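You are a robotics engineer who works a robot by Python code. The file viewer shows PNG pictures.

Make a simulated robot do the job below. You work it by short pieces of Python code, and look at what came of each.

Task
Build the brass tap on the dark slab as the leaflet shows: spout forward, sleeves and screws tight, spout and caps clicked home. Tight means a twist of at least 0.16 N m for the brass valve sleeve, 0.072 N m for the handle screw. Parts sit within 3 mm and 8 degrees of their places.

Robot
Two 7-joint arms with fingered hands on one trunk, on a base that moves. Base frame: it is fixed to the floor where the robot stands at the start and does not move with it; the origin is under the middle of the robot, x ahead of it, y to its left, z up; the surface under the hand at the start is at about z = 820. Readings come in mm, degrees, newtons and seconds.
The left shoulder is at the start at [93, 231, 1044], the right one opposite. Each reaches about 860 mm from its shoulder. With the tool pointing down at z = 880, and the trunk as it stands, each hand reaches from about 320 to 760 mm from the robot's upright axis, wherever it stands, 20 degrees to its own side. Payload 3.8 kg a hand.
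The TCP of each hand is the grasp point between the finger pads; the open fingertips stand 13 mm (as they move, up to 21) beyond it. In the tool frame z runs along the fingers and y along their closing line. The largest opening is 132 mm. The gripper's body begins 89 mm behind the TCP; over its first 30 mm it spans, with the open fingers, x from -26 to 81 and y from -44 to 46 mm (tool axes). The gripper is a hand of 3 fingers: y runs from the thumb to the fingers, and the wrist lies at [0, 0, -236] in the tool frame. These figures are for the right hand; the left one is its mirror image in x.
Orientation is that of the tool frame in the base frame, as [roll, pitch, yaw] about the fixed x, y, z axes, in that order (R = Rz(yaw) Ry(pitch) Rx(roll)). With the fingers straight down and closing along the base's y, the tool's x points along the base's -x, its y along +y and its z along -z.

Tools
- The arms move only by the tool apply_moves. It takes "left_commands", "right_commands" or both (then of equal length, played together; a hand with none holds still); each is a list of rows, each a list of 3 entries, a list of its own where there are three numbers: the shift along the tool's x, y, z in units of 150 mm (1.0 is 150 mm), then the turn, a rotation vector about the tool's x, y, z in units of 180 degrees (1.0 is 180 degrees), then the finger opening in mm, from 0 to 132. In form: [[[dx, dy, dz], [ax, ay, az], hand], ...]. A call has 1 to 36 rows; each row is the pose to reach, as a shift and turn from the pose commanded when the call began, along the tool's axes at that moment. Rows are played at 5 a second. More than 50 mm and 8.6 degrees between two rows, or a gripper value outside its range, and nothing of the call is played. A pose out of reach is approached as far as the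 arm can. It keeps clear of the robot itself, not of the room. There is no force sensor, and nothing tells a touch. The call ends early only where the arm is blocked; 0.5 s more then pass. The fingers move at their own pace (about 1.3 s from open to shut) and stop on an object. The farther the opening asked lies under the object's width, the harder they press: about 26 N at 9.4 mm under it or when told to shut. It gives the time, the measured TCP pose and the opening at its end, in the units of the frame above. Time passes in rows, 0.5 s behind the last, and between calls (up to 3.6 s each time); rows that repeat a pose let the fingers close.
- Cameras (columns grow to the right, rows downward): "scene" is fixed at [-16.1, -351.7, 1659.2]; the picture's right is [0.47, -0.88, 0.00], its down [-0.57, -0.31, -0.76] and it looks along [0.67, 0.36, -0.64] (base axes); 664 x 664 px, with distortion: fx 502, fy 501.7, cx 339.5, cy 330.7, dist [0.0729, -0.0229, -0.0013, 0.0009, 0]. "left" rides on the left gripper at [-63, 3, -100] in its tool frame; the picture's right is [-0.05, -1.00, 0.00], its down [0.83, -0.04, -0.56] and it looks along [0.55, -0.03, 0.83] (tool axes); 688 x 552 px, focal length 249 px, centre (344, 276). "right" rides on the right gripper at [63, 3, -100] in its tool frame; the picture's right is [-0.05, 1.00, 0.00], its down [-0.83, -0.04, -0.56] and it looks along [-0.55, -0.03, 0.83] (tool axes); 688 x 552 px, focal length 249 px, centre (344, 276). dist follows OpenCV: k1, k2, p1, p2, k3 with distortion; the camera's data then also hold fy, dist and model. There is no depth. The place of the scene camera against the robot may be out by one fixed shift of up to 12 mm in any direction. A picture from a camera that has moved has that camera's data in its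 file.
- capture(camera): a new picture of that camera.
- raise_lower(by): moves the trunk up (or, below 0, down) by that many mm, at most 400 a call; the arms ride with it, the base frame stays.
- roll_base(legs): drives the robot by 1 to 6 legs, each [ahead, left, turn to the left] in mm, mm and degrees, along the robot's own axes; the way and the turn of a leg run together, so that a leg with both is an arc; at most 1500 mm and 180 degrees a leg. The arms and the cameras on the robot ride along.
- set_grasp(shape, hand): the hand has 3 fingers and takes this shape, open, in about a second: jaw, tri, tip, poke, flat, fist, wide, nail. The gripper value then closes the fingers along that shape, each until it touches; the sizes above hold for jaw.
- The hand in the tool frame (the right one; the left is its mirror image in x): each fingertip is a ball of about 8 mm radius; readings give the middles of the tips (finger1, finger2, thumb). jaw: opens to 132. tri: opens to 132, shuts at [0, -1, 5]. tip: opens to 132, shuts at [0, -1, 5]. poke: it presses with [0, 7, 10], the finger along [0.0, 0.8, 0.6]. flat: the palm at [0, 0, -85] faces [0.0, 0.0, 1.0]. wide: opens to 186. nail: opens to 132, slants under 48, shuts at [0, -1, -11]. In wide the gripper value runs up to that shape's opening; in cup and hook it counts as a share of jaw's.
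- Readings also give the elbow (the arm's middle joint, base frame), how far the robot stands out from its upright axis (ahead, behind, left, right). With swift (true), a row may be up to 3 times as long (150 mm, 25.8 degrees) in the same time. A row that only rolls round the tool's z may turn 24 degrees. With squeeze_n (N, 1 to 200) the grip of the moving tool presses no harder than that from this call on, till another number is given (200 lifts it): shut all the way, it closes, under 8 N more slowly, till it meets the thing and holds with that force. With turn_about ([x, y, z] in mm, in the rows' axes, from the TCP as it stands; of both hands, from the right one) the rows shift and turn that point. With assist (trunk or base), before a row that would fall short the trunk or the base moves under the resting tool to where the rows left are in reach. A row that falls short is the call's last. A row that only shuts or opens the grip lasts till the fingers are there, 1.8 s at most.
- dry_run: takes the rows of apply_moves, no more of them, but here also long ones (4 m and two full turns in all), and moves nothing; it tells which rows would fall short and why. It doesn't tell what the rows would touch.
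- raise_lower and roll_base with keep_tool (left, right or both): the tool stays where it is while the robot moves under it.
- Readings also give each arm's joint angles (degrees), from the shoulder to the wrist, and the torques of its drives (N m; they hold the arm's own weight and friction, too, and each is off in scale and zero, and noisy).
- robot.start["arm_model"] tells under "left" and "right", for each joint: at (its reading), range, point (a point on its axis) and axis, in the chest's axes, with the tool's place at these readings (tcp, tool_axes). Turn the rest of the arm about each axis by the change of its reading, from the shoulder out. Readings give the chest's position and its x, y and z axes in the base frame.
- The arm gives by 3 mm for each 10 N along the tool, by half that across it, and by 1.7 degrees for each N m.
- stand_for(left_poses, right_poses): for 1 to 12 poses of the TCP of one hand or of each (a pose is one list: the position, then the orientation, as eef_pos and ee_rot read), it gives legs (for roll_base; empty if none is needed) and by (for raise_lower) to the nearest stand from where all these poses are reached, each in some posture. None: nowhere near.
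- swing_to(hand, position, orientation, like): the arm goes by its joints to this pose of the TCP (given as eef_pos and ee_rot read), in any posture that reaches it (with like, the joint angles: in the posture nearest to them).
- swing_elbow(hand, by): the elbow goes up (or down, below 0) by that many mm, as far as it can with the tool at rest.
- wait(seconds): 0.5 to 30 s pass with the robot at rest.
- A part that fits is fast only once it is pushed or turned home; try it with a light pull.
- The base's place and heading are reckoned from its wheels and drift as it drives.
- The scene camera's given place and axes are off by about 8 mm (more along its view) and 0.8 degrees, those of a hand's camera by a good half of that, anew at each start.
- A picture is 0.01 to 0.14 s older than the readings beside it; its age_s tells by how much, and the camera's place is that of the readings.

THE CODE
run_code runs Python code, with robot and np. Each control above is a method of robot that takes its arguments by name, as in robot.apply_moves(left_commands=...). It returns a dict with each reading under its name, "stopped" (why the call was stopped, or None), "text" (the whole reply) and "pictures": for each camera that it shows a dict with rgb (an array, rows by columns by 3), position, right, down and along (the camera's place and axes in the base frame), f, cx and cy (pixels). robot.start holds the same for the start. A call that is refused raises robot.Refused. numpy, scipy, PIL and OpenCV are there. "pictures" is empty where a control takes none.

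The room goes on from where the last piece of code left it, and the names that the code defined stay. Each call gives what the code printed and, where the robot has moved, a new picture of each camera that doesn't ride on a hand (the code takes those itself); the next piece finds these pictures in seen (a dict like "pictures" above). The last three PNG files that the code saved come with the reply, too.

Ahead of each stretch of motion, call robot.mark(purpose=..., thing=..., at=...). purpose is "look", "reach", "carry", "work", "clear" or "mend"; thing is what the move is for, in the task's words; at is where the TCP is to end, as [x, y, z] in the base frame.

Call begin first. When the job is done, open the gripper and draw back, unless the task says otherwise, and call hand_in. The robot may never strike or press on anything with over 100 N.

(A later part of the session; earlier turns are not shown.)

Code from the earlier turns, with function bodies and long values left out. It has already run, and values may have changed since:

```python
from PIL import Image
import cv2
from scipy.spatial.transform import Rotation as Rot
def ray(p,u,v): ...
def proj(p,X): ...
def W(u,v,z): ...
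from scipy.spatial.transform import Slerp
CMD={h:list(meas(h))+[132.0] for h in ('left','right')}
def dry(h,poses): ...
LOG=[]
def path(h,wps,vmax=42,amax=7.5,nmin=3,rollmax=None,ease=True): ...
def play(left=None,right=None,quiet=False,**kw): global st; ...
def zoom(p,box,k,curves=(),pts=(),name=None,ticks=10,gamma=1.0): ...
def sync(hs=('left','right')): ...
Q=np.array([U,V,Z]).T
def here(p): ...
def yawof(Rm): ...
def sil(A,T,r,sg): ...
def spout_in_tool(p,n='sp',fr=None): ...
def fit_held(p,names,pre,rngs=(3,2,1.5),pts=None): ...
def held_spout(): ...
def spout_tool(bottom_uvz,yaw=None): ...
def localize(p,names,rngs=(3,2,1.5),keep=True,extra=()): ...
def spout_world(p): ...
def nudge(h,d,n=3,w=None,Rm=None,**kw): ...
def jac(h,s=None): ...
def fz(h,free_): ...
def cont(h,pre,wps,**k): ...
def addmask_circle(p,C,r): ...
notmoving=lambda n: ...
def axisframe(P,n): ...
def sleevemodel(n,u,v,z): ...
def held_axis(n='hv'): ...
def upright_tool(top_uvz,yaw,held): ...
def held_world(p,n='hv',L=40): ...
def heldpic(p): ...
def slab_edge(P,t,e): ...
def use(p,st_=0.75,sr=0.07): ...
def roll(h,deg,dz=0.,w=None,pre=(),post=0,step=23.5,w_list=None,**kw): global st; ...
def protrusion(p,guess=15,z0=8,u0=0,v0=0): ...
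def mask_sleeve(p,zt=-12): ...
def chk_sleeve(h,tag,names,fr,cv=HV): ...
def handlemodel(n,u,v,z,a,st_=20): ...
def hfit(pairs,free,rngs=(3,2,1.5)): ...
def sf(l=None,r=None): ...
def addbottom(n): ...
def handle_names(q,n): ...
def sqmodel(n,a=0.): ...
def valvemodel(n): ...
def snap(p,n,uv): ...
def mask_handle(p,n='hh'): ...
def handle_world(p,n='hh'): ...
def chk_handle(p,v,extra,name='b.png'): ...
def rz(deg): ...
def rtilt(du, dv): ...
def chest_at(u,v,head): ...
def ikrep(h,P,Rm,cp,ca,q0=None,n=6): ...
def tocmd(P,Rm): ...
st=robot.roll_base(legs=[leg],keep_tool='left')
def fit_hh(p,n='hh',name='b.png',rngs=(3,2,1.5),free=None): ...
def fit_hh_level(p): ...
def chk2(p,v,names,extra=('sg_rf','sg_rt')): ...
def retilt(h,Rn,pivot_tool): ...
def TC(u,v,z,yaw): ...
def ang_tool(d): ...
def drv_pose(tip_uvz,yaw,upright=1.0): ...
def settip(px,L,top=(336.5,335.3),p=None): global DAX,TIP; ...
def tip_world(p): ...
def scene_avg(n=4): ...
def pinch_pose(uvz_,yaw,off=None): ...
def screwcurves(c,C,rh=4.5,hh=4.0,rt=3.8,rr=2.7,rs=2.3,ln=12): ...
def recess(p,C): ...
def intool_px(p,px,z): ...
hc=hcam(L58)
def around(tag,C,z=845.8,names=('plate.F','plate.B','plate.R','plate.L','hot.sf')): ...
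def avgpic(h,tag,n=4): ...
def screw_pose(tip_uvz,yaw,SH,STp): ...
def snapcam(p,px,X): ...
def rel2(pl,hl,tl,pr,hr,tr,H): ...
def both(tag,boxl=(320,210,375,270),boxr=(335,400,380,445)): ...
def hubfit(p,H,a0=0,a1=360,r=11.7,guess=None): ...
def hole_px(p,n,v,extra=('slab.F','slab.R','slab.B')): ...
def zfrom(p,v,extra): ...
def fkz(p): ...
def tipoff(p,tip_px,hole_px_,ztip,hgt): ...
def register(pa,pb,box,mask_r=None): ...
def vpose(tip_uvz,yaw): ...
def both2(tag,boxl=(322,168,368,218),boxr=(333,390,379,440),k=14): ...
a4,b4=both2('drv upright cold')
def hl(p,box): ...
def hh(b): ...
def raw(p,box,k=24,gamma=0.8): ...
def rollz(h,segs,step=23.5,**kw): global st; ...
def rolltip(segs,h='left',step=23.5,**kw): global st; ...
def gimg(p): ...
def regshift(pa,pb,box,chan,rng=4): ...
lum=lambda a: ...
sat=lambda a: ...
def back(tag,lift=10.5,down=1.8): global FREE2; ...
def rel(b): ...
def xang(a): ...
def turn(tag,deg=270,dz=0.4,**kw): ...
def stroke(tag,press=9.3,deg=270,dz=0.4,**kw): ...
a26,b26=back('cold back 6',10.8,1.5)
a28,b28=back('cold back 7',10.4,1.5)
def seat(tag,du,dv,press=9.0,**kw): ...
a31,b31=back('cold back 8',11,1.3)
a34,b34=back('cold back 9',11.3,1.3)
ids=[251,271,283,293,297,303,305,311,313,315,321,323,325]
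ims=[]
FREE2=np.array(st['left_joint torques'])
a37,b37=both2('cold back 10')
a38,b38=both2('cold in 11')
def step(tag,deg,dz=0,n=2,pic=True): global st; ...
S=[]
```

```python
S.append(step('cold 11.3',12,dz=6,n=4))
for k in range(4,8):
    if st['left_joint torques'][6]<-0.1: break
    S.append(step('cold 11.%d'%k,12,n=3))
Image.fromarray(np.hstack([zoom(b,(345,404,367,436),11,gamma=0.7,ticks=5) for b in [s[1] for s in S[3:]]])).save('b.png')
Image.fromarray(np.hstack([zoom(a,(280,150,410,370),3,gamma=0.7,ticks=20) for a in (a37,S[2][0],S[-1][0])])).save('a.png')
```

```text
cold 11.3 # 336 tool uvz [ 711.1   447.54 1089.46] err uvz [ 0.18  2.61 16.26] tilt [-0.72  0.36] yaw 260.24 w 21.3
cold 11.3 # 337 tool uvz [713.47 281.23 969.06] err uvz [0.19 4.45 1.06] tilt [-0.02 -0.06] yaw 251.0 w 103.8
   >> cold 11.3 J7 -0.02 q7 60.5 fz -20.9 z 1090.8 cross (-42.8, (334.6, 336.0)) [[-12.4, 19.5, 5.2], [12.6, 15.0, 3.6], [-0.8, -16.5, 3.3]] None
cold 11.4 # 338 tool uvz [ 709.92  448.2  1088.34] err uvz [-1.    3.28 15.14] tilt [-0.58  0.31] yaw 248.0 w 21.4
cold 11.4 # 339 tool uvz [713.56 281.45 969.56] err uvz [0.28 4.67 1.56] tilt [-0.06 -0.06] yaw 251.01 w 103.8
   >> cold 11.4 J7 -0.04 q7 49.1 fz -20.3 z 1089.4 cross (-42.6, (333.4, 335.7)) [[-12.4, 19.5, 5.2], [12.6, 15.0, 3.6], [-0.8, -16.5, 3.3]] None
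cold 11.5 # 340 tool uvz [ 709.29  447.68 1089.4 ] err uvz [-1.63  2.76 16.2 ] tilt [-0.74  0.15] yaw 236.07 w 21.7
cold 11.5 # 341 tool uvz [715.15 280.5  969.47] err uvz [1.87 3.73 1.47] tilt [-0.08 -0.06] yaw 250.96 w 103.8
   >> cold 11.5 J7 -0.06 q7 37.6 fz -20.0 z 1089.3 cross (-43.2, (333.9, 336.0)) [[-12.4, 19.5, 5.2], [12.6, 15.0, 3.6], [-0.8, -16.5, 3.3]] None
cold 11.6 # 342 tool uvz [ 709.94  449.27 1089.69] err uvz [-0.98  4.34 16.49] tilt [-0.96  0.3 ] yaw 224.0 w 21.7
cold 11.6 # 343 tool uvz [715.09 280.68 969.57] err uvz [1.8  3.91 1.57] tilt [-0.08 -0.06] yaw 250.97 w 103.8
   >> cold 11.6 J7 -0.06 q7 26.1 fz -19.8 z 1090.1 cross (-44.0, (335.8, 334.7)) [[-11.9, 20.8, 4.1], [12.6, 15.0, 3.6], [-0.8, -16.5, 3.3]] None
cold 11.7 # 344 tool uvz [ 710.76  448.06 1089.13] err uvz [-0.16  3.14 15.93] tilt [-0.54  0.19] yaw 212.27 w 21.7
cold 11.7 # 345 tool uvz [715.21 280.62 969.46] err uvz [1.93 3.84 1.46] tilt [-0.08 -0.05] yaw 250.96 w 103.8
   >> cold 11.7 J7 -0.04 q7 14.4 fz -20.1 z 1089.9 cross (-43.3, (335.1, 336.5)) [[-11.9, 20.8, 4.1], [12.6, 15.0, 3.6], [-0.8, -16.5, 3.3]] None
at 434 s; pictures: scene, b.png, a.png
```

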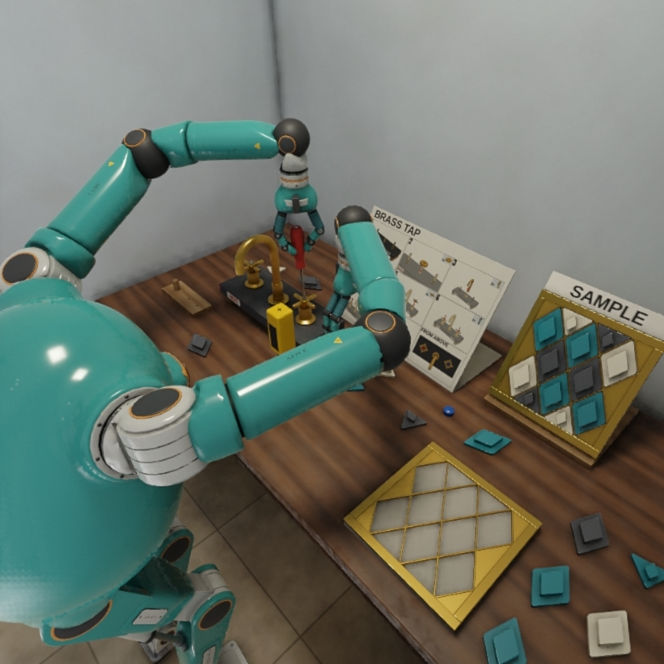

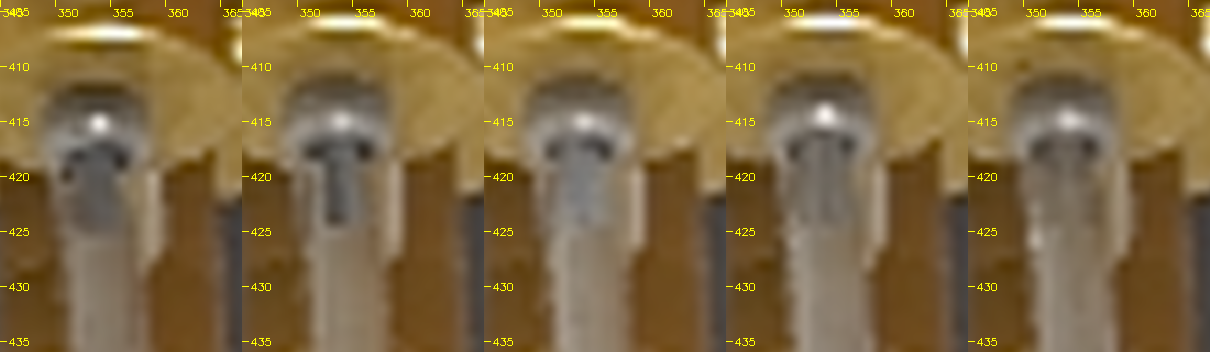

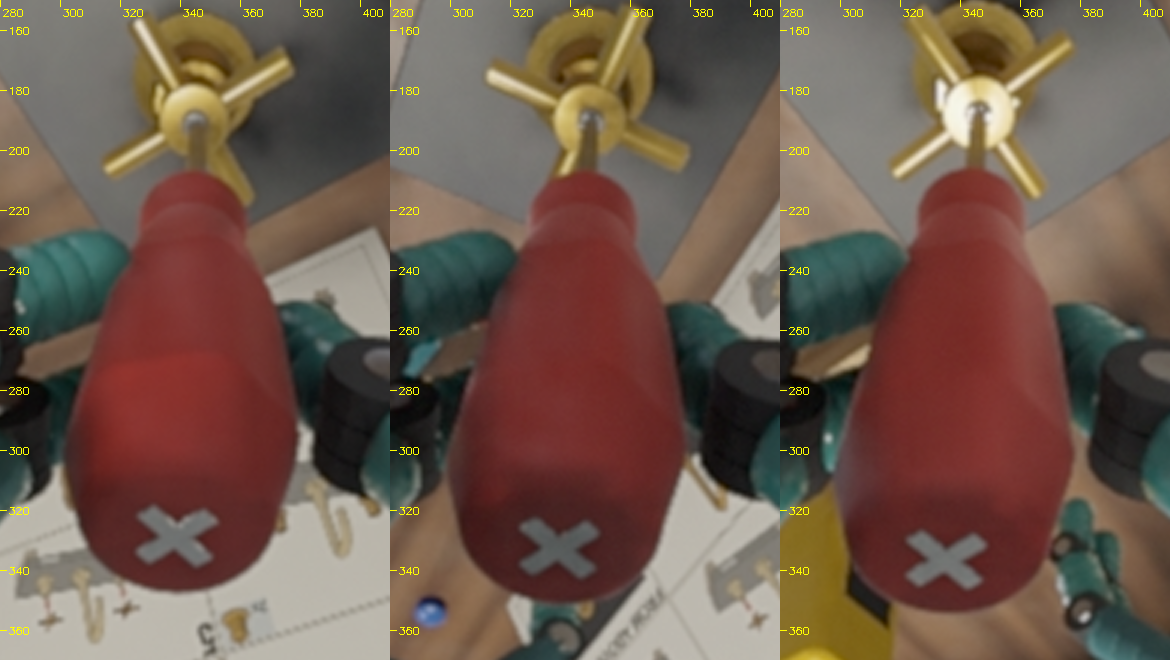

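```python
S.append(step('cold 11.8',12,dz=8.5,n=5))
for k in range(9,12):
    if st['left_joint torques'][6]<-0.14 or st['left_eef_pos'][2]<1085: break
    S.append(step('cold 11.%d'%k,12,n=3))
Image.fromarray(np.hstack([zoom(b,(343,404,367,436),11,gamma=0.7,ticks=5) for b in [s[1] for s in S[8:]]])).save('b.png')
Image.fromarray(np.hstack([zoom(a,(280,150,410,370),3,gamma=0.7,ticks=20) for a in (S[7][0],S[8][0],S[-1][0])])).save('a.png');print(st['left_joint torques'],st['left_ee_rot'])
```

```text
cold 11.8 # 346 tool uvz [ 710.01  447.53 1088.71] err uvz [-0.91  2.6  24.01] tilt [-1.21  0.49] yaw 200.36 w 23.2
cold 11.8 # 347 tool uvz [714.11 280.6  970.71] err uvz [0.83 3.82 2.71] tilt [-0.15 -0.09] yaw 251.04 w 103.8
   >> cold 11.8 J7 -0.05 q7 3.2 fz -30.5 z 1089.0 cross (-44.5, (338.4, 339.1)) [[-11.9, 20.8, 4.1], [12.3, 13.6, 2.6], [0.3, -15.7, 1.9]] None
cold 11.9 # 348 tool uvz [ 710.33  449.08 1087.71] err uvz [-0.58  4.16 23.01] tilt [-0.96  0.38] yaw 188.38 w 23.5
cold 11.9 # 349 tool uvz [714.36 280.57 971.  ] err uvz [1.08 3.79 3.  ] tilt [-0.17 -0.09] yaw 251.04 w 103.8
   >> cold 11.9 J7 -0.01 q7 -8.6 fz -29.4 z 1088.6 cross (-44.5, (337.7, 338.5)) [[-11.9, 20.8, 4.1], [12.3, 13.6, 2.6], [0.3, -15.7, 1.9]] None
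cold 11.10 # 350 tool uvz [ 710.09  448.09 1087.01] err uvz [-0.82  3.16 22.31] tilt [-1.19  0.35] yaw 176.31 w 23.5
cold 11.10 # 351 tool uvz [714.19 280.71 971.1 ] err uvz [0.91 3.94 3.1 ] tilt [-0.17 -0.08] yaw 251.05 w 103.8
   >> cold 11.10 J7 -0.01 q7 -20.5 fz -29.0 z 1088.6 cross (-44.0, (338.3, 337.5)) [[-11.9, 20.8, 4.1], [12.3, 13.6, 2.6], [0.3, -15.7, 1.9]] None
cold 11.11 # 352 tool uvz [ 709.57  449.62 1087.5 ] err uvz [-1.35  4.69 22.8 ] tilt [-1.38  0.55] yaw 164.63 w 23.5
cold 11.11 # 353 tool uvz [714.32 282.34 970.51] err uvz [1.04 5.57 2.51] tilt [-0.14 -0.09] yaw 250.94 w 103.8
   >> cold 11.11 J7 -0.06 q7 -31.9 fz -29.0 z 1089.0 cross (-44.5, (338.2, 337.8)) [[-11.9, 20.8, 4.1], [12.3, 13.6, 2.6], [0.3, -15.7, 1.9]] None
[-2.16, -3.25, -3.91, 2.22, 0.29, 0.02, -0.06] [-179.4, 1.4, 164.1]
at 438 s; pictures: scene, b.png, a.png
```

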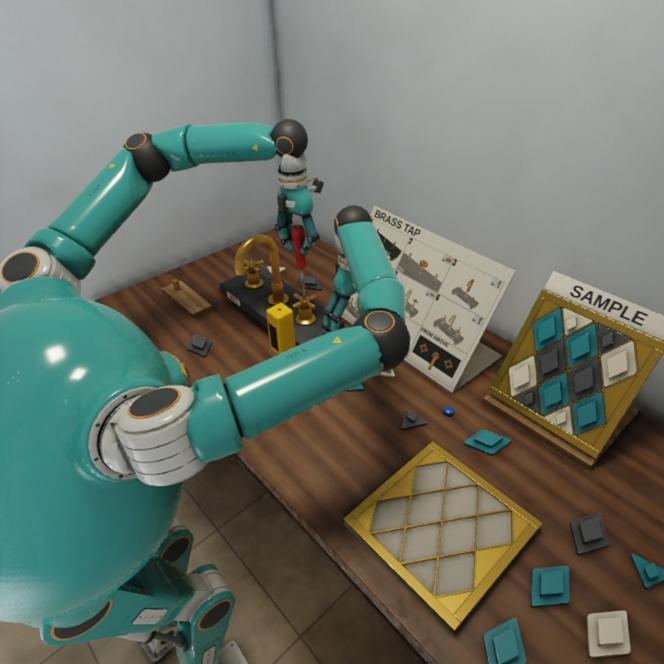

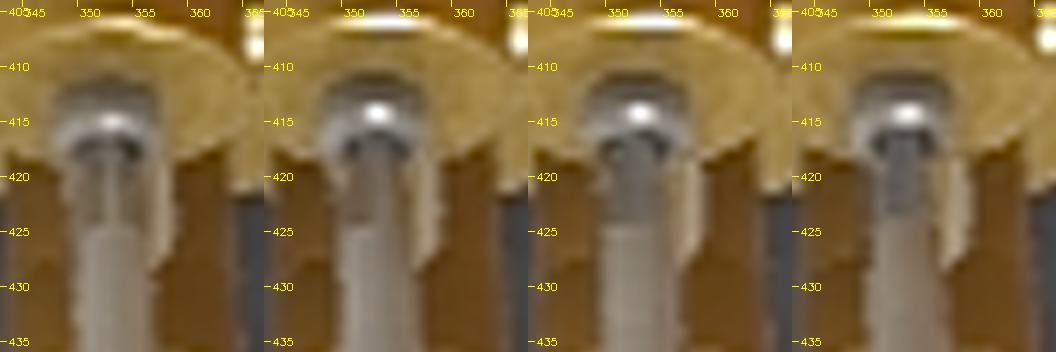

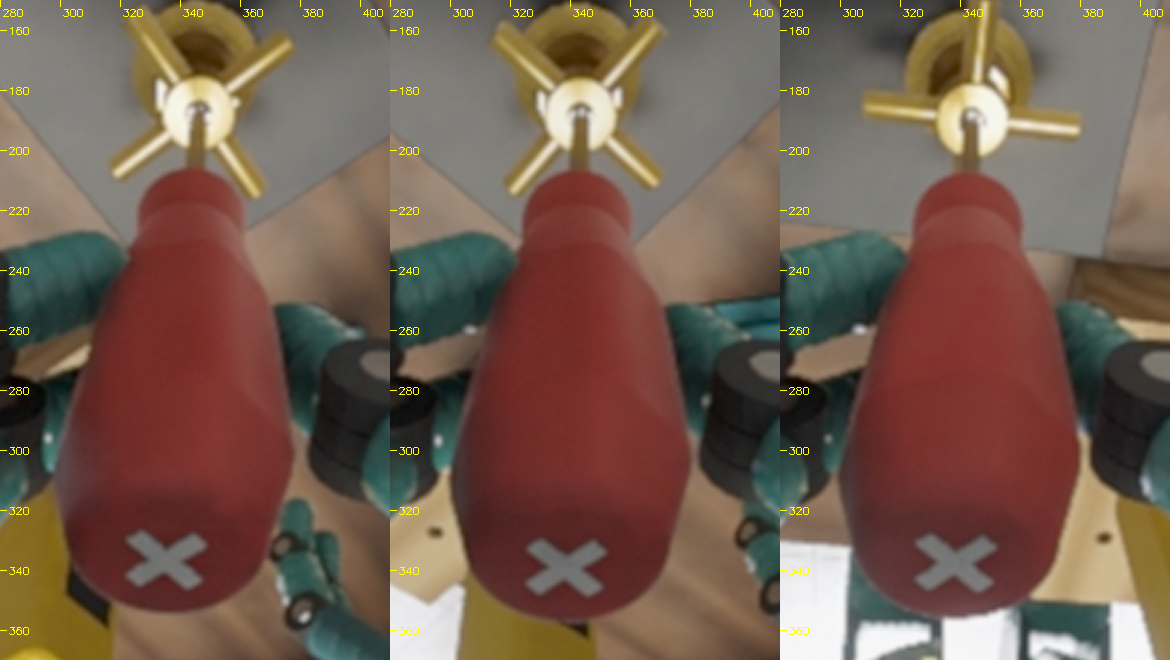

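```python
print([(i,q.get('tag'),q['hand']) for i,q in enumerate(LOG[:170])])
for s in S: print(s[1]['tag'],rel(s[1]))
```

```text
[(0, 'start', 'right'), (1, 'start', 'left'), (2, 'way1', 'right'), (3, 'way2', 'right'), (4, 'above sleeve2', 'right'), (5, 'above sleeve2 b', 'right'), (6, 'above sleeve2 new', 'right'), (7, 'b', 'right'), (8, 'after roll', 'right'), (9, 'around sleeve2', 'right'), (10, 'gripped sleeve2', 'right'), (11, 'lifted sleeve2', 'right'), (12, 'raised', 'left'), (13, 'standA', 'left'), (14, 'standA', 'right'), (15, 'way to ring', 'left'), (16, 'above ring', 'left'), (17, 'around ring', 'left'), (18, 'ring gripped', 'left'), (19, 'ring lifted', 'left'), (20, 'around ring 2', 'left'), (21, 'ring gripped 2', 'left'), (22, 'ring gripped 2', 'left'), (23, 'ring lifted 2', 'left'), (24, 'nail open', 'left'), (25, 'nail 62', 'left'), (26, 'nail 62', 'left'), (27, 'around ring 3', 'left'), (28, 'ring gripped 3', 'left'), (29, 'ring lifted 3', 'left'), (30, 'open over ring', 'left'), (31, 'around ring 4', 'left'), (32, 'ring gripped 4', 'left'), (33, 'ring lifted 4', 'left'), (34, 'nail 58', 'left'), (35, 'check sleeve', 'right'), (36, 'nail around ring', 'left'), (37, 'nail gripped', 'left'), (38, 'nail lifted', 'left'), (39, 'ring near post', 'left'), (40, 'ring over post', 'left'), (41, 'ring on post', 'left'), (42, 'ring down', 'left'), (43, 'ring placed', 'left'), (44, 'behind spout', 'left'), (45, 'around spout', 'left'), (46, 'spout gripped', 'left'), (47, 'spout lifted', 'left'), (48, 'spout gripped', 'left'), (49, 'spout lifted', 'left'), (50, 'spout lifted b', 'left'), (51, 'spout lifted b', 'left'), (52, 'spout near post', 'left'), (53, 'spout near post', 'left'), (54, 'spout over post', 'left'), (55, 'spout over post', 'left'), (56, 'spout over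 post 2', 'left'), (57, 'spout over post 2', 'left'), (58, 'spout entering', 'left'), (59, 'spout entering', 'left'), (60, 'spout pressed', 'left'), (61, 'spout pressed', 'left'), (62, 'spout pull test', 'left'), (63, 'spout pull test', 'left'), (64, 'spout pull test 2', 'left'), (65, 'spout pull test 2', 'left'), (66, 'spout clear', 'left'), (67, 'spout clear', 'left'), (68, 'spout down again', 'left'), (69, 'spout down again', 'left'), (70, 'spout pressed again', 'left'), (71, 'spout pressed again', 'left'), (72, 'spout pull test 3', 'left'), (73, 'spout pull test 3', 'left'), (74, 'spout pull test 3b', 'left'), (75, 'spout pull test 3b', 'left'), (76, 'spout last press', 'left'), (77, 'spout last press', 'left'), (78, 'before move', 'right'), (79, 'near sleeve1', 'left'), (80, 'way to cold', 'right'), (81, 'above sleeve1', 'left'), (82, 'near cold', 'right'), (83, 'around sleeve2', 'right'), (84, 'gripped sleeve2', 'right'), (85, 'near cold', 'right'), (86, 'near cold', 'right'), (87, 'sleeve over cold', 'right'), (88, 'sleeve over cold', 'right'), (89, 'sleeve on stem', 'right'), (90, 'sleeve on stem', 'right'), (91, 'sleeve lower', 'right'), (92, 'sleeve lower', 'right'), (93, 'sleeve at thread?', 'right'), (94, 'sleeve at thread?', 'right'), (95, 'sleeve at thread', 'right'), (96, 'sleeve at thread', 'right'), (97, 'regrip open', 'right'), (98, 'regrip open', 'right'), (99, 'after stroke 1', 'right'), (100, 'after stroke 1', 'right'), (101, 'sleeve at thread', 'right'), (102, 'regrip open', 'right'), (103, 'after stroke 1', 'right'), (104, 'after stroke 2', 'right'), (105, 'after stroke 2', 'right'), (106, 'after stroke 3', 'right'), (107, 'after stroke 3', 'right'), (108, 'after stroke 4', 'right'), (109, 'after stroke 4', 'right'), (110, 'open after stroke 4', 'right'),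 (111, 'open after stroke 4', 'right'), (112, 'twist', 'right'), (113, 'twist', 'right'), (114, 'above sleeve1', 'left'), (115, 'above sleeve1', 'left'), (116, 'above sleeve1', 'left'), (117, 'around sleeve1', 'left'), (118, 'around sleeve1', 'left'), (119, 'cold sleeve done', 'right'), (120, 'near hot', 'left'), (121, 'above handle1', 'right'), (122, 'near hot', 'left'), (123, 'near hot', 'left'), (124, 'sleeve over hot', 'left'), (125, 'sleeve over hot', 'left'), (126, 'sleeve lower', 'left'), (127, 'sleeve lower', 'left'), (128, 'on thread', 'left'), (129, 'on thread', 'left'), (130, 'after stroke 1', 'left'), (131, 'after stroke 1', 'left'), (132, 'after stroke 2', 'left'), (133, 'after stroke 2', 'left'), (134, 'after stroke 3', 'left'), (135, 'after stroke 3', 'left'), (136, 'hot twist', 'left'), (137, 'hot twist', 'left'), (138, 'over handle1', 'right'), (139, 'hot sleeve done', 'left'), (140, 'handle1 gripped', 'right'), (141, 'handle1 lifted', 'right'), (142, 'handle1 lifted', 'right'), (143, 'handle1 lifted', 'right'), (144, 'handle1 gripped', 'right'), (145, 'handle1 lifted', 'right'), (146, 'handle1 over cold', 'right'), (147, 'handle1 over cold', 'right'), (148, 'handle1 over cold', 'right'), (149, 'handle1 over cold', 'right'), (150, 'handle1 at stem', 'right'), (151, 'handle1 at stem', 'right'), (152, 'handle1 at stem 2', 'right'), (153, 'handle1 at stem 2', 'right'), (154, 'handle1 entering', 'right'), (155, 'handle1 entering', 'right'), (156, 'handle1 down', 'right'), (157, 'handle1 down', 'right'), (158, 'handle1 seated', 'right'), (159, 'handle1 seated', 'right'), (160, 'parked', 'right'), (161, 'way to handle2', 'left'), (162, 'over handle1 again', 'right'), (163, 'handle1 lifted again', 'right'), (164, 'handle1 lifted again', 'right'), (165, 'handle1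 over cold again', 'right'), (166, 'handle1 over cold again', 'right'), (167, 'handle1 entering again', 'right'), (168, 'handle1 entering again', 'right'), (169, 'handle1 seated again', 'right')]
cold 11.0 (-3.5, 0.68, array([-0.6,  0.1]))
cold 11.1 (-1.8, 0.61, array([-0.5, -0.2]))
cold 11.2 (-3.5, 0.55, array([-0.5, -0.7]))
cold 11.3 (-3.4, 0.63, array([-1.2, -0.3]))
cold 11.4 (-3.5, 0.73, array([-1.2, -0.9]))
cold 11.5 (-2.7, 0.6, array([-1.2, -0.9]))
cold 11.6 (-3.6, 0.64, array([-1.2, -1.1]))
cold 11.7 (-3.4, 0.71, array([-1., -1.]))
cold 11.8 (-3.6, 0.78, array([-2.1, -0.8]))
cold 11.9 (-3.6, 0.75, array([-1.8, -1.2]))
cold 11.10 (-3.6, 0.74, array([-1.9, -1.3]))
cold 11.11 (-3.5, 0.78, array([-1.8, -1.5]))
at 438 s; pictures: none, as the robot has not moved
```

```python
ims=[np.rot90(np.clip(gimg(LOG[i]),0,255).astype(np.uint8),2) for i in (244,256,162,121)]
Image.fromarray(np.vstack([np.hstack(ims[:2]),np.hstack(ims[2:])])).save('a.png')
```

```text
at 438 s; pictures: a.png
```

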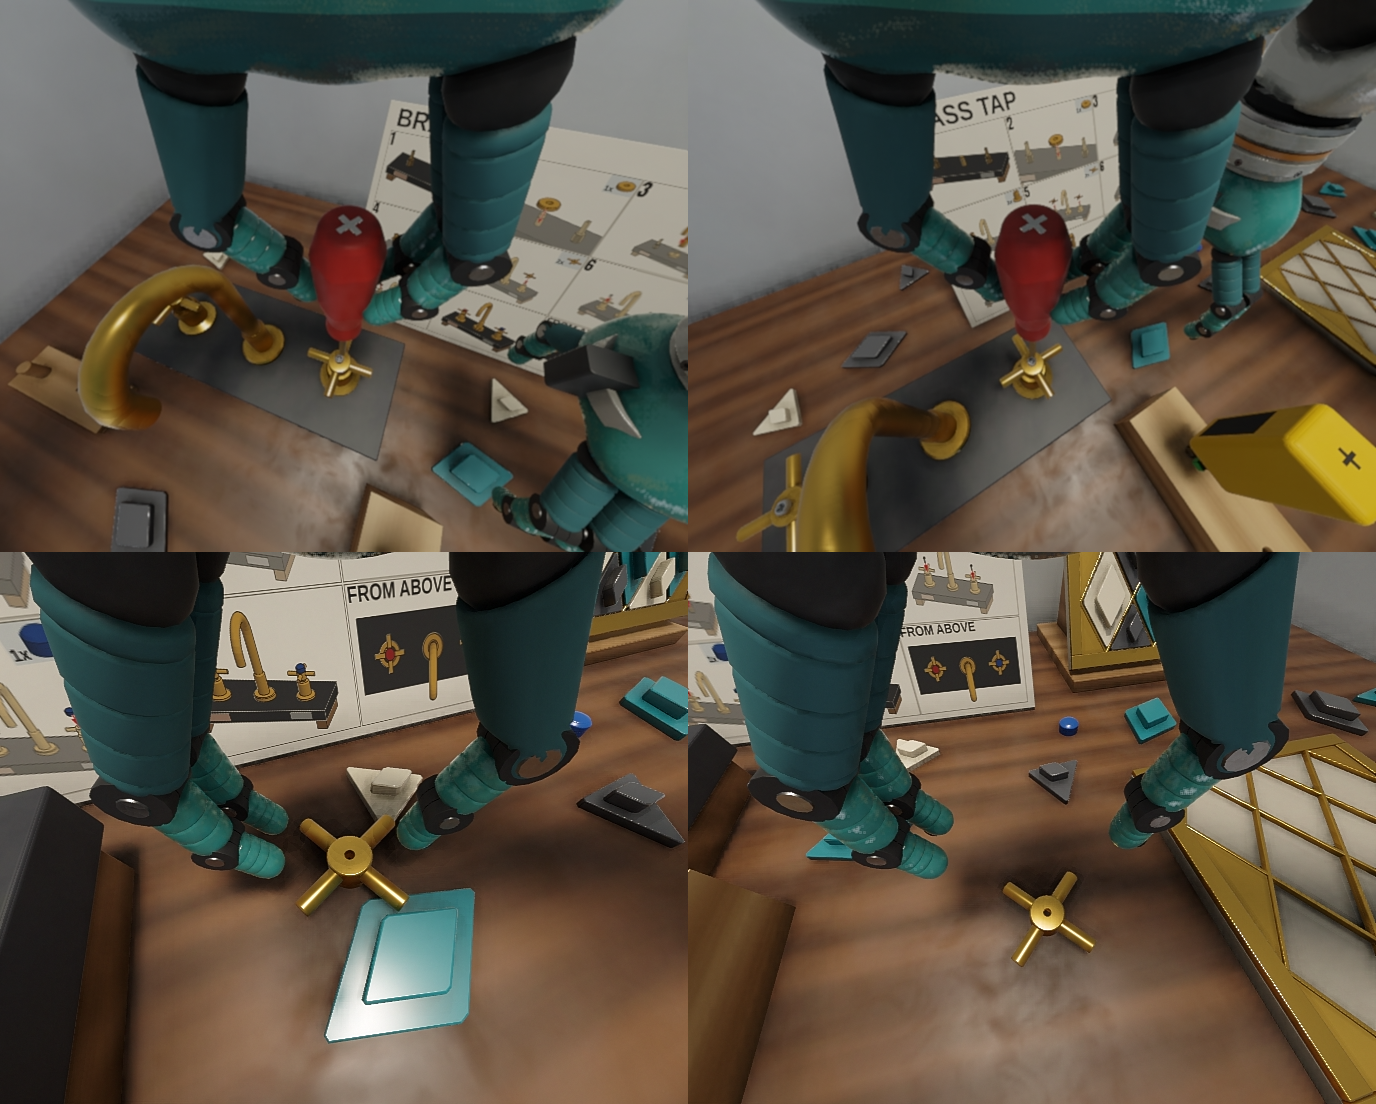

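```python
ims=[np.rot90(np.clip(gimg(LOG[i]),0,255).astype(np.uint8),2)[0:300,130:600] for i in (0,2,3,4,14,35,78,80,119,138,160,172)]
Image.fromarray(np.vstack([np.hstack(ims[i:i+3]) for i in (0,3,6,9)])).save('a.png')
sc=scene_avg() if 'scene_avg' in globals() else None
print(type(sc))
```

```text
<class 'dict'>
at 438 s; pictures: a.png
```

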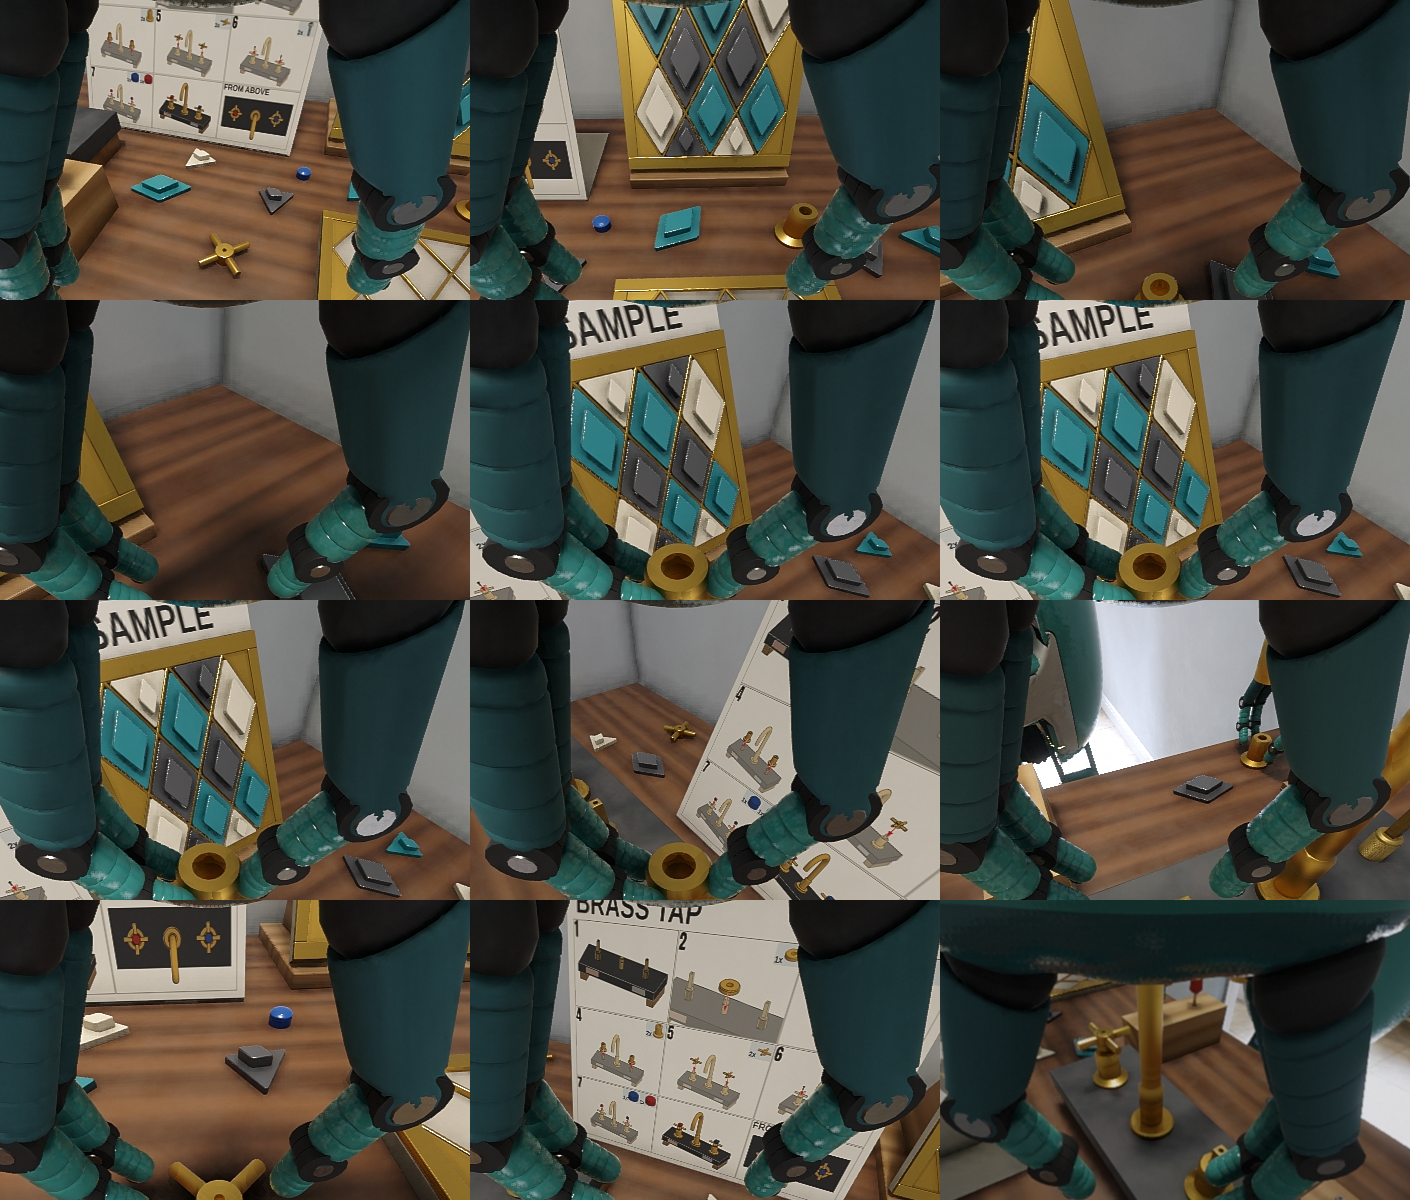

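```python
S.append(step('cold 11.12',12,dz=8.5,n=5));print(st['left_ee_rot'],st['left_width'])
for k in range(13,18):
    if st['left_joint torques'][6]<-0.16 or st['left_eef_pos'][2]<1083 or abs(xang(S[-1][0])[1][0]-339)>12: break
    S.append(step('cold 11.%d'%k,10,n=3))
Image.fromarray(np.hstack([zoom(b,(341,402,365,434),9,gamma=0.7,ticks=5) for b in [s[1] for s in S[12:]]])).save('b.png')
Image.fromarray(np.hstack([zoom(a,(280,150,410,370),3,gamma=0.7,ticks=20) for a in (S[11][0],S[12][0],S[-1][0])])).save('a.png');print(st['left_joint torques'],st['left_ee_rot'])
```

```text
cold 11.12 # 354 tool uvz [ 712.53  449.37 1086.66] err uvz [ 1.61  4.45 30.46] tilt [-1.88  0.5 ] yaw 153.21 w 16.8
cold 11.12 # 355 tool uvz [716.37 281.75 971.72] err uvz [3.08 4.97 3.72] tilt [-0.2 -0.1] yaw 250.92 w 103.8
   >> cold 11.12 J7 0.04 q7 -42.5 fz 1.1 z 1087.5 cross (-38.0, (353.6, 352.6)) [[-11.8, 22.2, 6.0], [12.2, 3.7, -1.1], [0.2, -8.7, -0.3]] stopped in row 5 (left hand): the arm was blocked; the commanded pose is now the measured one
[-179.7, 1.9, 152.7] 16.8
[12.0, 2.24, 5.17, -2.23, 0.01, -0.04, 0.04] [-179.7, 1.9, 152.7]
at 440 s; pictures: scene, b.png, a.png
```

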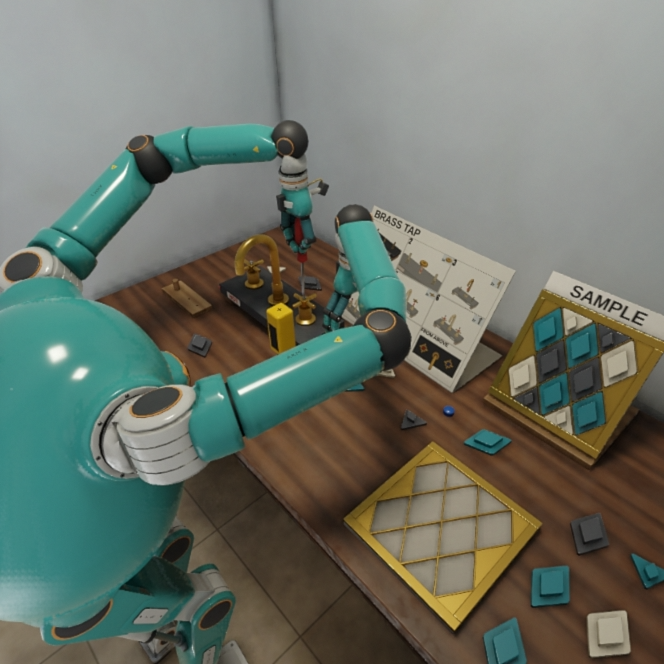

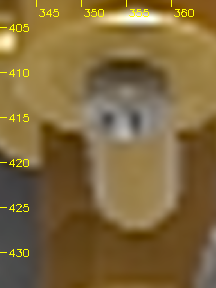

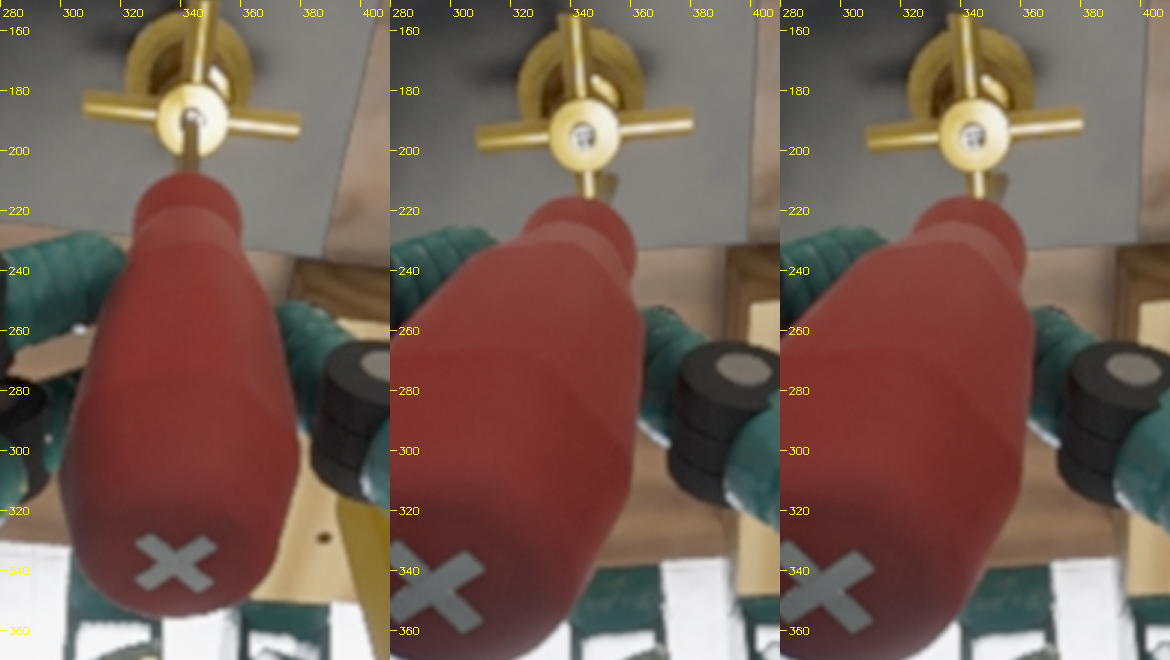

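```python
print(st['text'])
a40=avgpic('left','drv slid');b40=avgpic('right','drv slid')
Image.fromarray(zoom(a40,(180,120,480,440),3,gamma=0.7,ticks=20)).save('a.png')
Image.fromarray(zoom(b40,(290,370,450,552),5,gamma=0.7,ticks=20)).save('b.png')
sc=scene_avg();Image.fromarray(zoom(sc,(255,170,355,330),6,gamma=0.7,ticks=20)).save('c.png')
```

```text
t: 439.8
left_eef_pos: [818.7, 188.0, 1087.5]
left_ee_rot: [-179.7, 1.9, 152.7]
left_width: 16.8
left_shape: jaw
left_fingertips: [[-11.8, 22.2, 6.0], [12.2, 3.7, -1.1], [0.2, -8.7, -0.3]]
left_joint angles: [130.3, 49.0, -83.5, 74.8, -68.5, 96.3, -42.5]
left_joint torques: [12.0, 2.24, 5.17, -2.23, 0.01, -0.04, 0.04]
left_elbow: [709.4, 466.8, 1269.4]
right_eef_pos: [763.3, 29.0, 972.6]
right_ee_rot: [-179.8, 0.1, -109.4]
right_width: 103.8
right_shape: jaw
right_fingertips: [[12.0, 59.9, 5.8], [-12.4, 59.7, 6.1], [-0.6, -61.9, 5.2]]
right_joint angles: [109.4, 44.1, -67.5, 79.5, 93.7, -97.8, -120.8]
right_joint torques: [16.09, 3.55, 5.3, -0.31, -0.06, 0.0, 0.12]
right_elbow: [519.2, -135.3, 1165.1]
left joints allow a turn about the tool's z of: [130.0, -240.0]
trunk travel left (down, up): [-420.0, 61.0]
robot x, y, heading: [268.8, 294.5, -19.7]
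stands out: [636.0, 280.0, 386.0, 387.0]
chest position: [290.9, 285.0, 1123.1]
chest axes: [[0.8774, -0.3211, -0.3564], [0.3437, 0.9391, 0.0001], [0.3347, -0.1225, 0.9343]]
stopped in row 5 (left hand): the arm was blocked; the commanded pose is now the measured one
drv slid # 356 tool uvz [ 712.53  449.37 1086.66] err uvz [ 1.61  4.45 30.46] tilt [-1.88  0.5 ] yaw 153.21 w 16.8
drv slid # 357 tool uvz [716.37 281.75 971.72] err uvz [3.08 4.97 3.72] tilt [-0.2 -0.1] yaw 250.92 w 103.8
at 440 s; pictures: a.png, b.png, c.png
```

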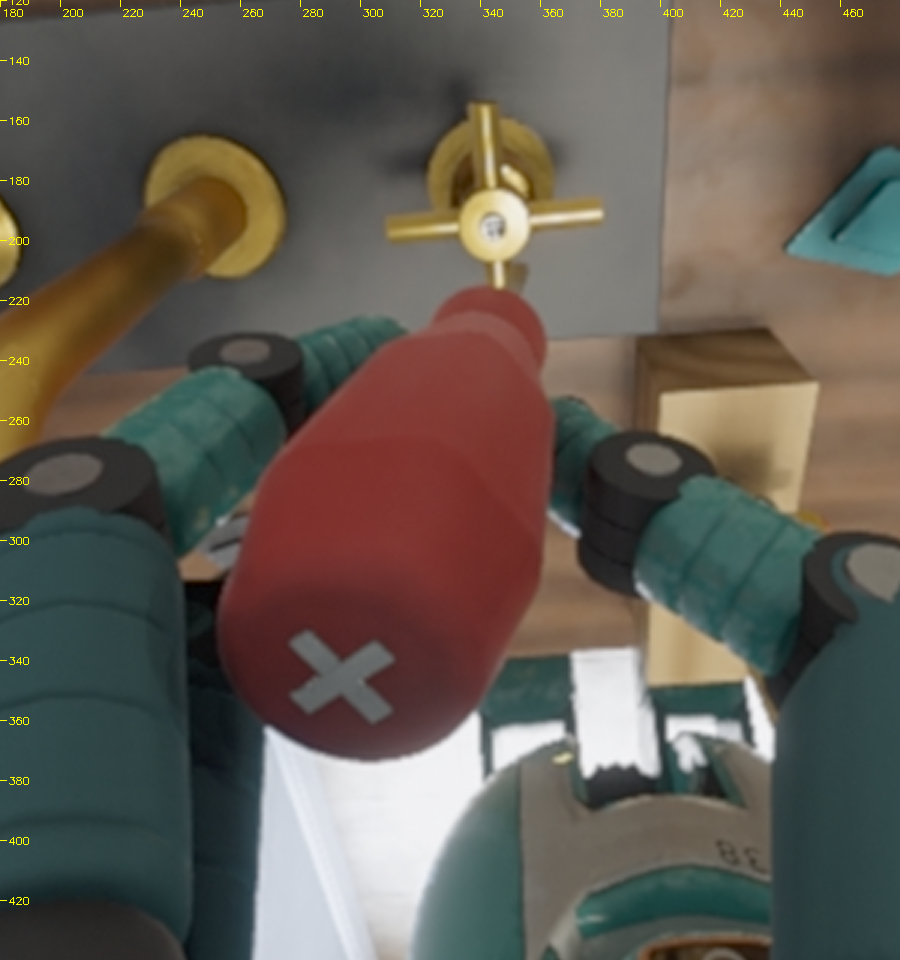

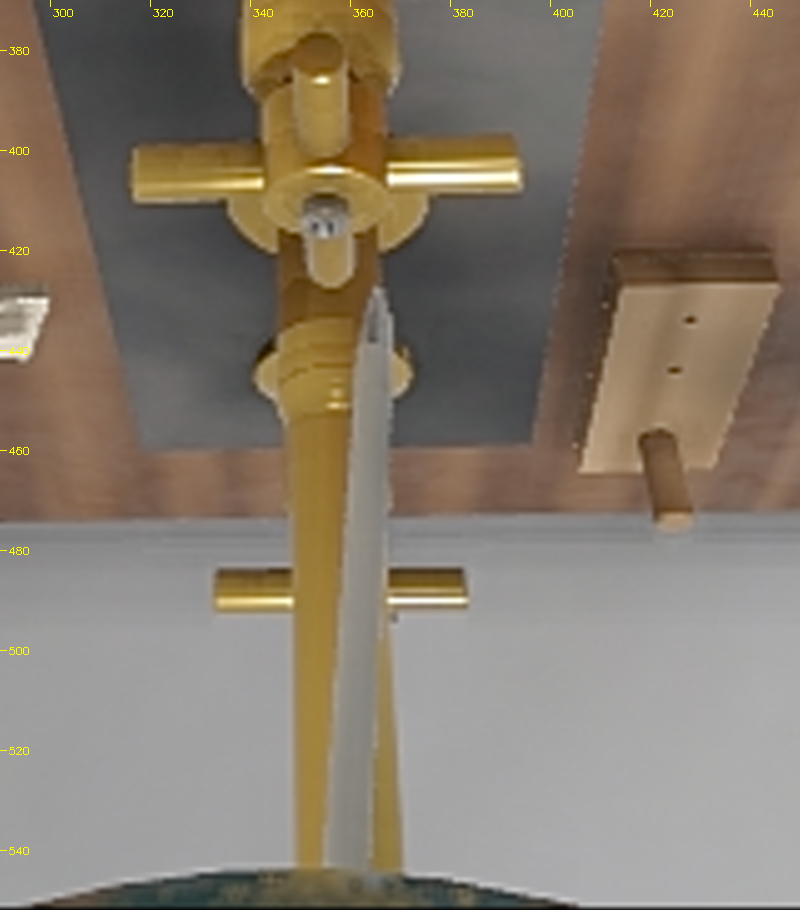

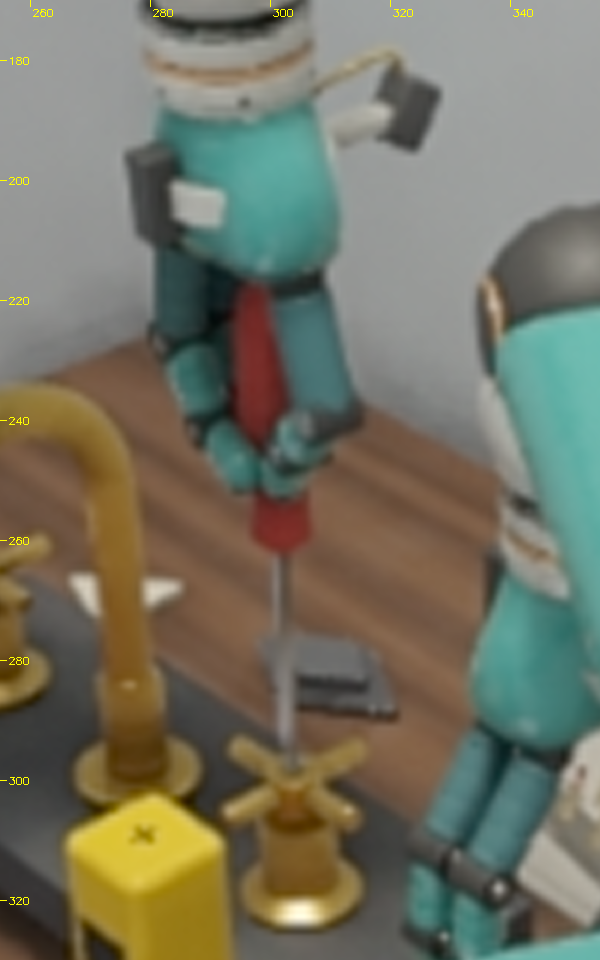

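```python
ims=[]
for i in (208,209,210,225,227,229,239):
    p=LOG[i];ims.append(zoom(p,(315,215,375,275),6,gamma=0.7,ticks=10));cv2.putText(ims[-1],str(i),(5,350),0,0.6,(255,255,255),1)
ims.append(zoom(a40,(334,185,354,205),18,gamma=1.2,ticks=5))
Image.fromarray(np.vstack([np.hstack(ims[:4]),np.hstack(ims[4:])])).save('a.png')
```

```text
at 440 s; pictures: a.png
```

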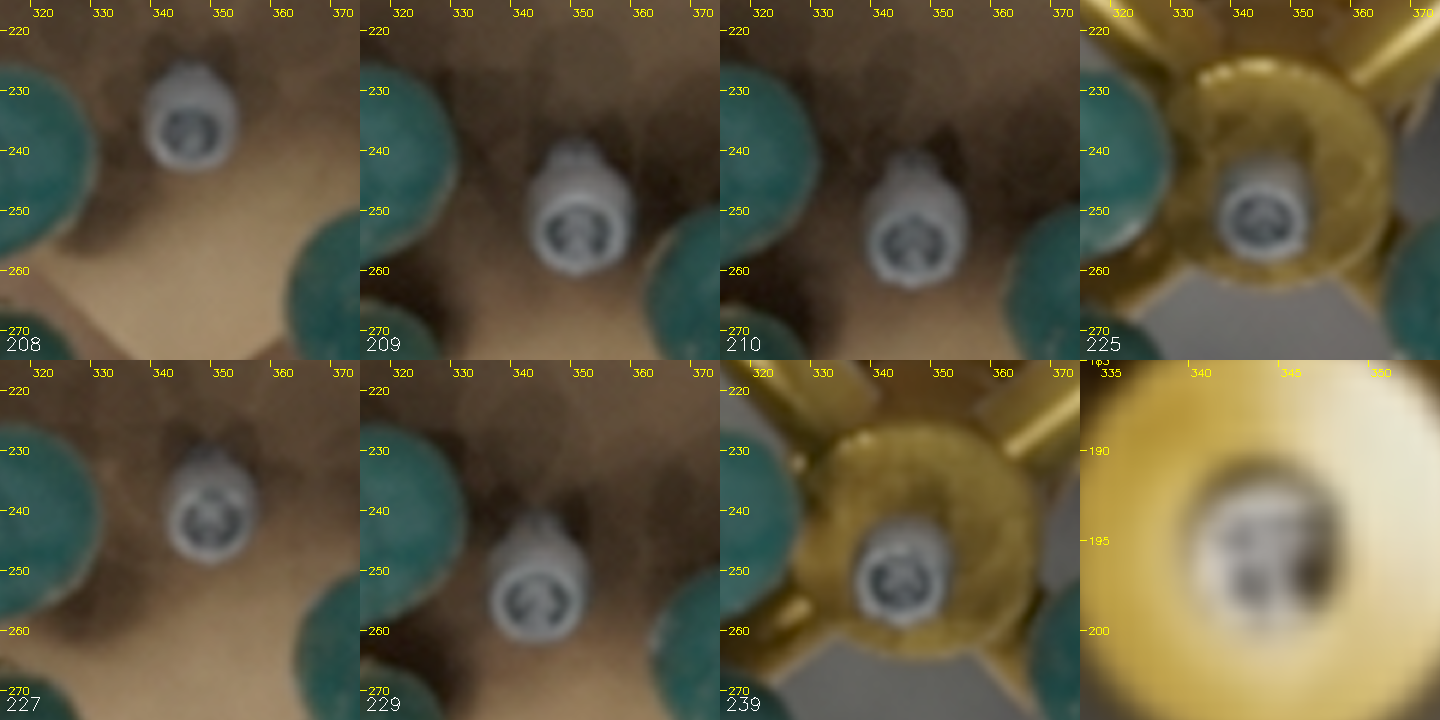

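```python
sync(('left',));CMD['left'][2]=0
SCC=np.array([714.7,448.5,951.2])
X,cl,cr=rel2(a40,(344.3,195.6),(352.7,209.0),b40,(354.8,414.3),(365.6,427.2),SCC)
def intool(X,c):  # table point -> left tool frame, by way of the (snapped) camera
    Rc=np.array([c['right'],c['down'],c['along']]);Rh=np.array([hc['right'],hc['down'],hc['along']])
    return np.array(hc['position'])+Rh.T@(Rc@(X-np.array(c['position'])))
tipT=intool(X,cl);print('tip in tool',tipT)
o,d=ray(hc,294,345.5)
best=min(np.arange(30,120,0.2),key=lambda s:abs(np.linalg.norm(o+s*d/np.linalg.norm(d)-tipT)-189));topT=o+best*d/np.linalg.norm(d);print('top in tool',topT,best)
ax=(topT-tipT)/189;print('axis',ax,np.degrees(np.arccos(-ax[2])))
T,Rm=here(a40);print('axis in table',(Q.T@Rm)@ax)
print('at finger level',tipT+ax*(tipT[2]-2)/(-ax[2]))
# check with shank line in right picture
for s in (20,50,80):
    print(s,proj(cr,X+s*((Q.T@Rm)@ax)))
print('handle bottom in left',proj(hc,tipT+ax*95))
```

```text
shifts [ 0.19 -0.02 -0.05] [-1.34  0.4   0.75] tip-hole [-8.95 -6.99 14.52] miss [0.2, 0.2]
tip in tool [  9.92  -8.22 120.66]
top in tool [-17.35  14.09 -64.97] 64.99999999999987
axis [-0.14  0.12 -0.98] 10.826703781107998
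axis in table [0.13 0.11 0.99]
at finger level [-7.51  6.04  2.  ]
20 [[364.38 455.66]]
50 [[361.65 507.68]]
80 [[358.07 575.74]]
handle bottom in left [[340.29 237.66]]
at 440 s; pictures: none, as the robot has not moved
```

```python
TIP=tipT.copy();DAX=ax/np.linalg.norm(ax)
HOLE=np.array([480.8,344.7,890.])
P1,R1=drv_pose((HOLE[0],HOLE[1],906),112)
P0,R0,_=CMD['left'];Sl=Slerp([0,1],Rot.from_matrix([R0,R1]))
def tp(tip,t):
    Rm=Sl(t).as_matrix();Pc,_=tocmd(Q@np.array(tip,float),Rm);return (Pc-Rm@TIP,Rm,0)
wps=[tp((690,440,974),0.06),tp((610,432,976),0.4),tp((520,402,955),0.8),tp((484,352,922),1.0),(P1,R1,0)]
pl=path('left',wps,vmax=26)
print(len(pl),dry('left',pl)[:500])
for P,Rm,w in pl: print(np.round(Q.T@P),np.round(Q.T@(P+Rm@TIP)),round(yawof(Rm)),np.round(np.degrees((Q.T@Rm@DAX)[:2]),1))
print(ikrep('left',P1+W(0,0,-80),R1,np.array(st['chest position']),st['chest axes']))
```

```text
13 every row is in reach
left fingertips at the last pose, as now bent (base frame): [[580.0, 168.0, 1024.0], [553.0, 184.0, 1025.0], [546.0, 168.0, 1025.0]]
[ 703.  443. 1093.] [696. 436. 972.] 151 [7.2 5.8]
[ 682.  441. 1096.] [677. 434. 975.] 148 [6.8 5.1]
[ 656.  439. 1097.] [652. 434. 976.] 144 [6.2 4.3]
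[ 630.  436. 1097.] [627. 432. 976.] 140 [5.6 3.6]
[ 605.  430. 1097.] [604. 426. 976.] 135 [4.9 2.9]
[ 579.  422. 1095.] [580. 419. 973.] 131 [4.1 2.2]
[ 554.  414. 1089.] [557. 412. 968.] 127 [3.3 1.7]
[ 530.  406. 1082.] [534. 404. 961.] 123 [2.5 1.1]
[ 508.  399. 1075.] [514. 397. 953.] 119 [1.7 0.7]
[ 490.  381. 1065.] [498. 380. 944.] 116 [1.1 0.4]
[ 477.  360. 1052.] [486. 358. 931.] 113 [0.4 0.1]
[ 471.  348. 1038.] [480. 346. 917.] 111 [ 0.1 -0. ]
[ 469.  343. 1027.] [479. 342. 906.] 111 [ 0.1 -0. ]
[([124, 38, -80, 130, -88, 82, -19], [541, 622, 1232]), ([139, 39, -94, 130, -82, 66, -21], [511, 609, 1304])]
at 440 s; pictures: scene
```

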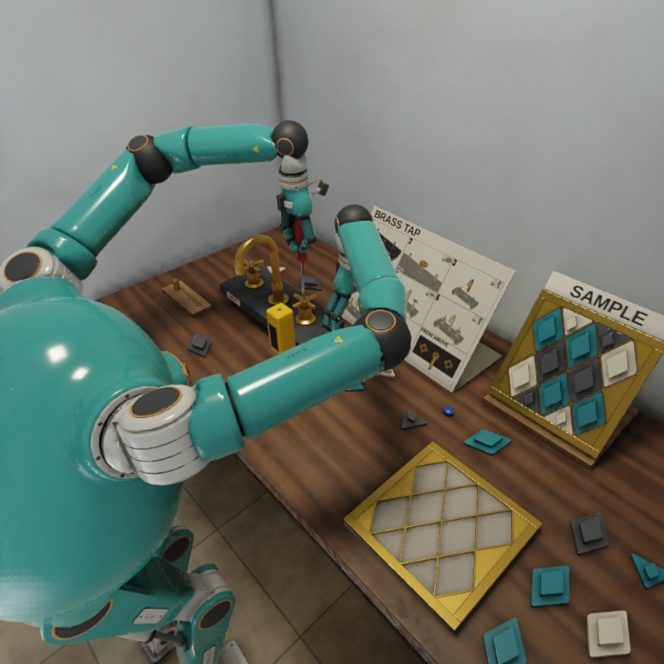

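```python
robot.mark(purpose='mend',thing='red screwdriver, to its block for a fresh grip',at=[float(x) for x in P1])
play(left=pl)
a41=avgpic('left','drv over block 2');print(st['left_fingertips'],tip_world(a41))
Image.fromarray(zoom(a41,(240,140,440,390),3.5,gamma=0.7,ticks=20)).save('a.png')
Image.fromarray(zoom(a41,(325,180,380,235),13,gamma=0.7,ticks=5)).save('b.png')
```

```text
left t 442.9 pos [ 553.7  172.6 1024.7] rot [173.6, 7.8, 110.8] w 14.3 err [-1.63  0.68 -2.26] rerr [0.27, 0.54, -0.26] q [135.2, 42.7, -76.8, 126.1, -72.9, 81.9, -25.9] elbow [689.8, 431.6, 1296.0]
drv over block 2 # 358 tool uvz [ 468.21  345.76 1023.52] err uvz [-0.9   2.41 -3.44] tilt [-10.01   1.69] yaw 111.43 w 14.3
[[-11.8, 21.3, 6.6], [12.0, 4.0, 0.6], [0.3, -9.1, 0.9]] (array([476.67, 344.3 , 902.48]), array([ 0.58, -0.14]))
at 443 s; pictures: scene, a.png, b.png
```

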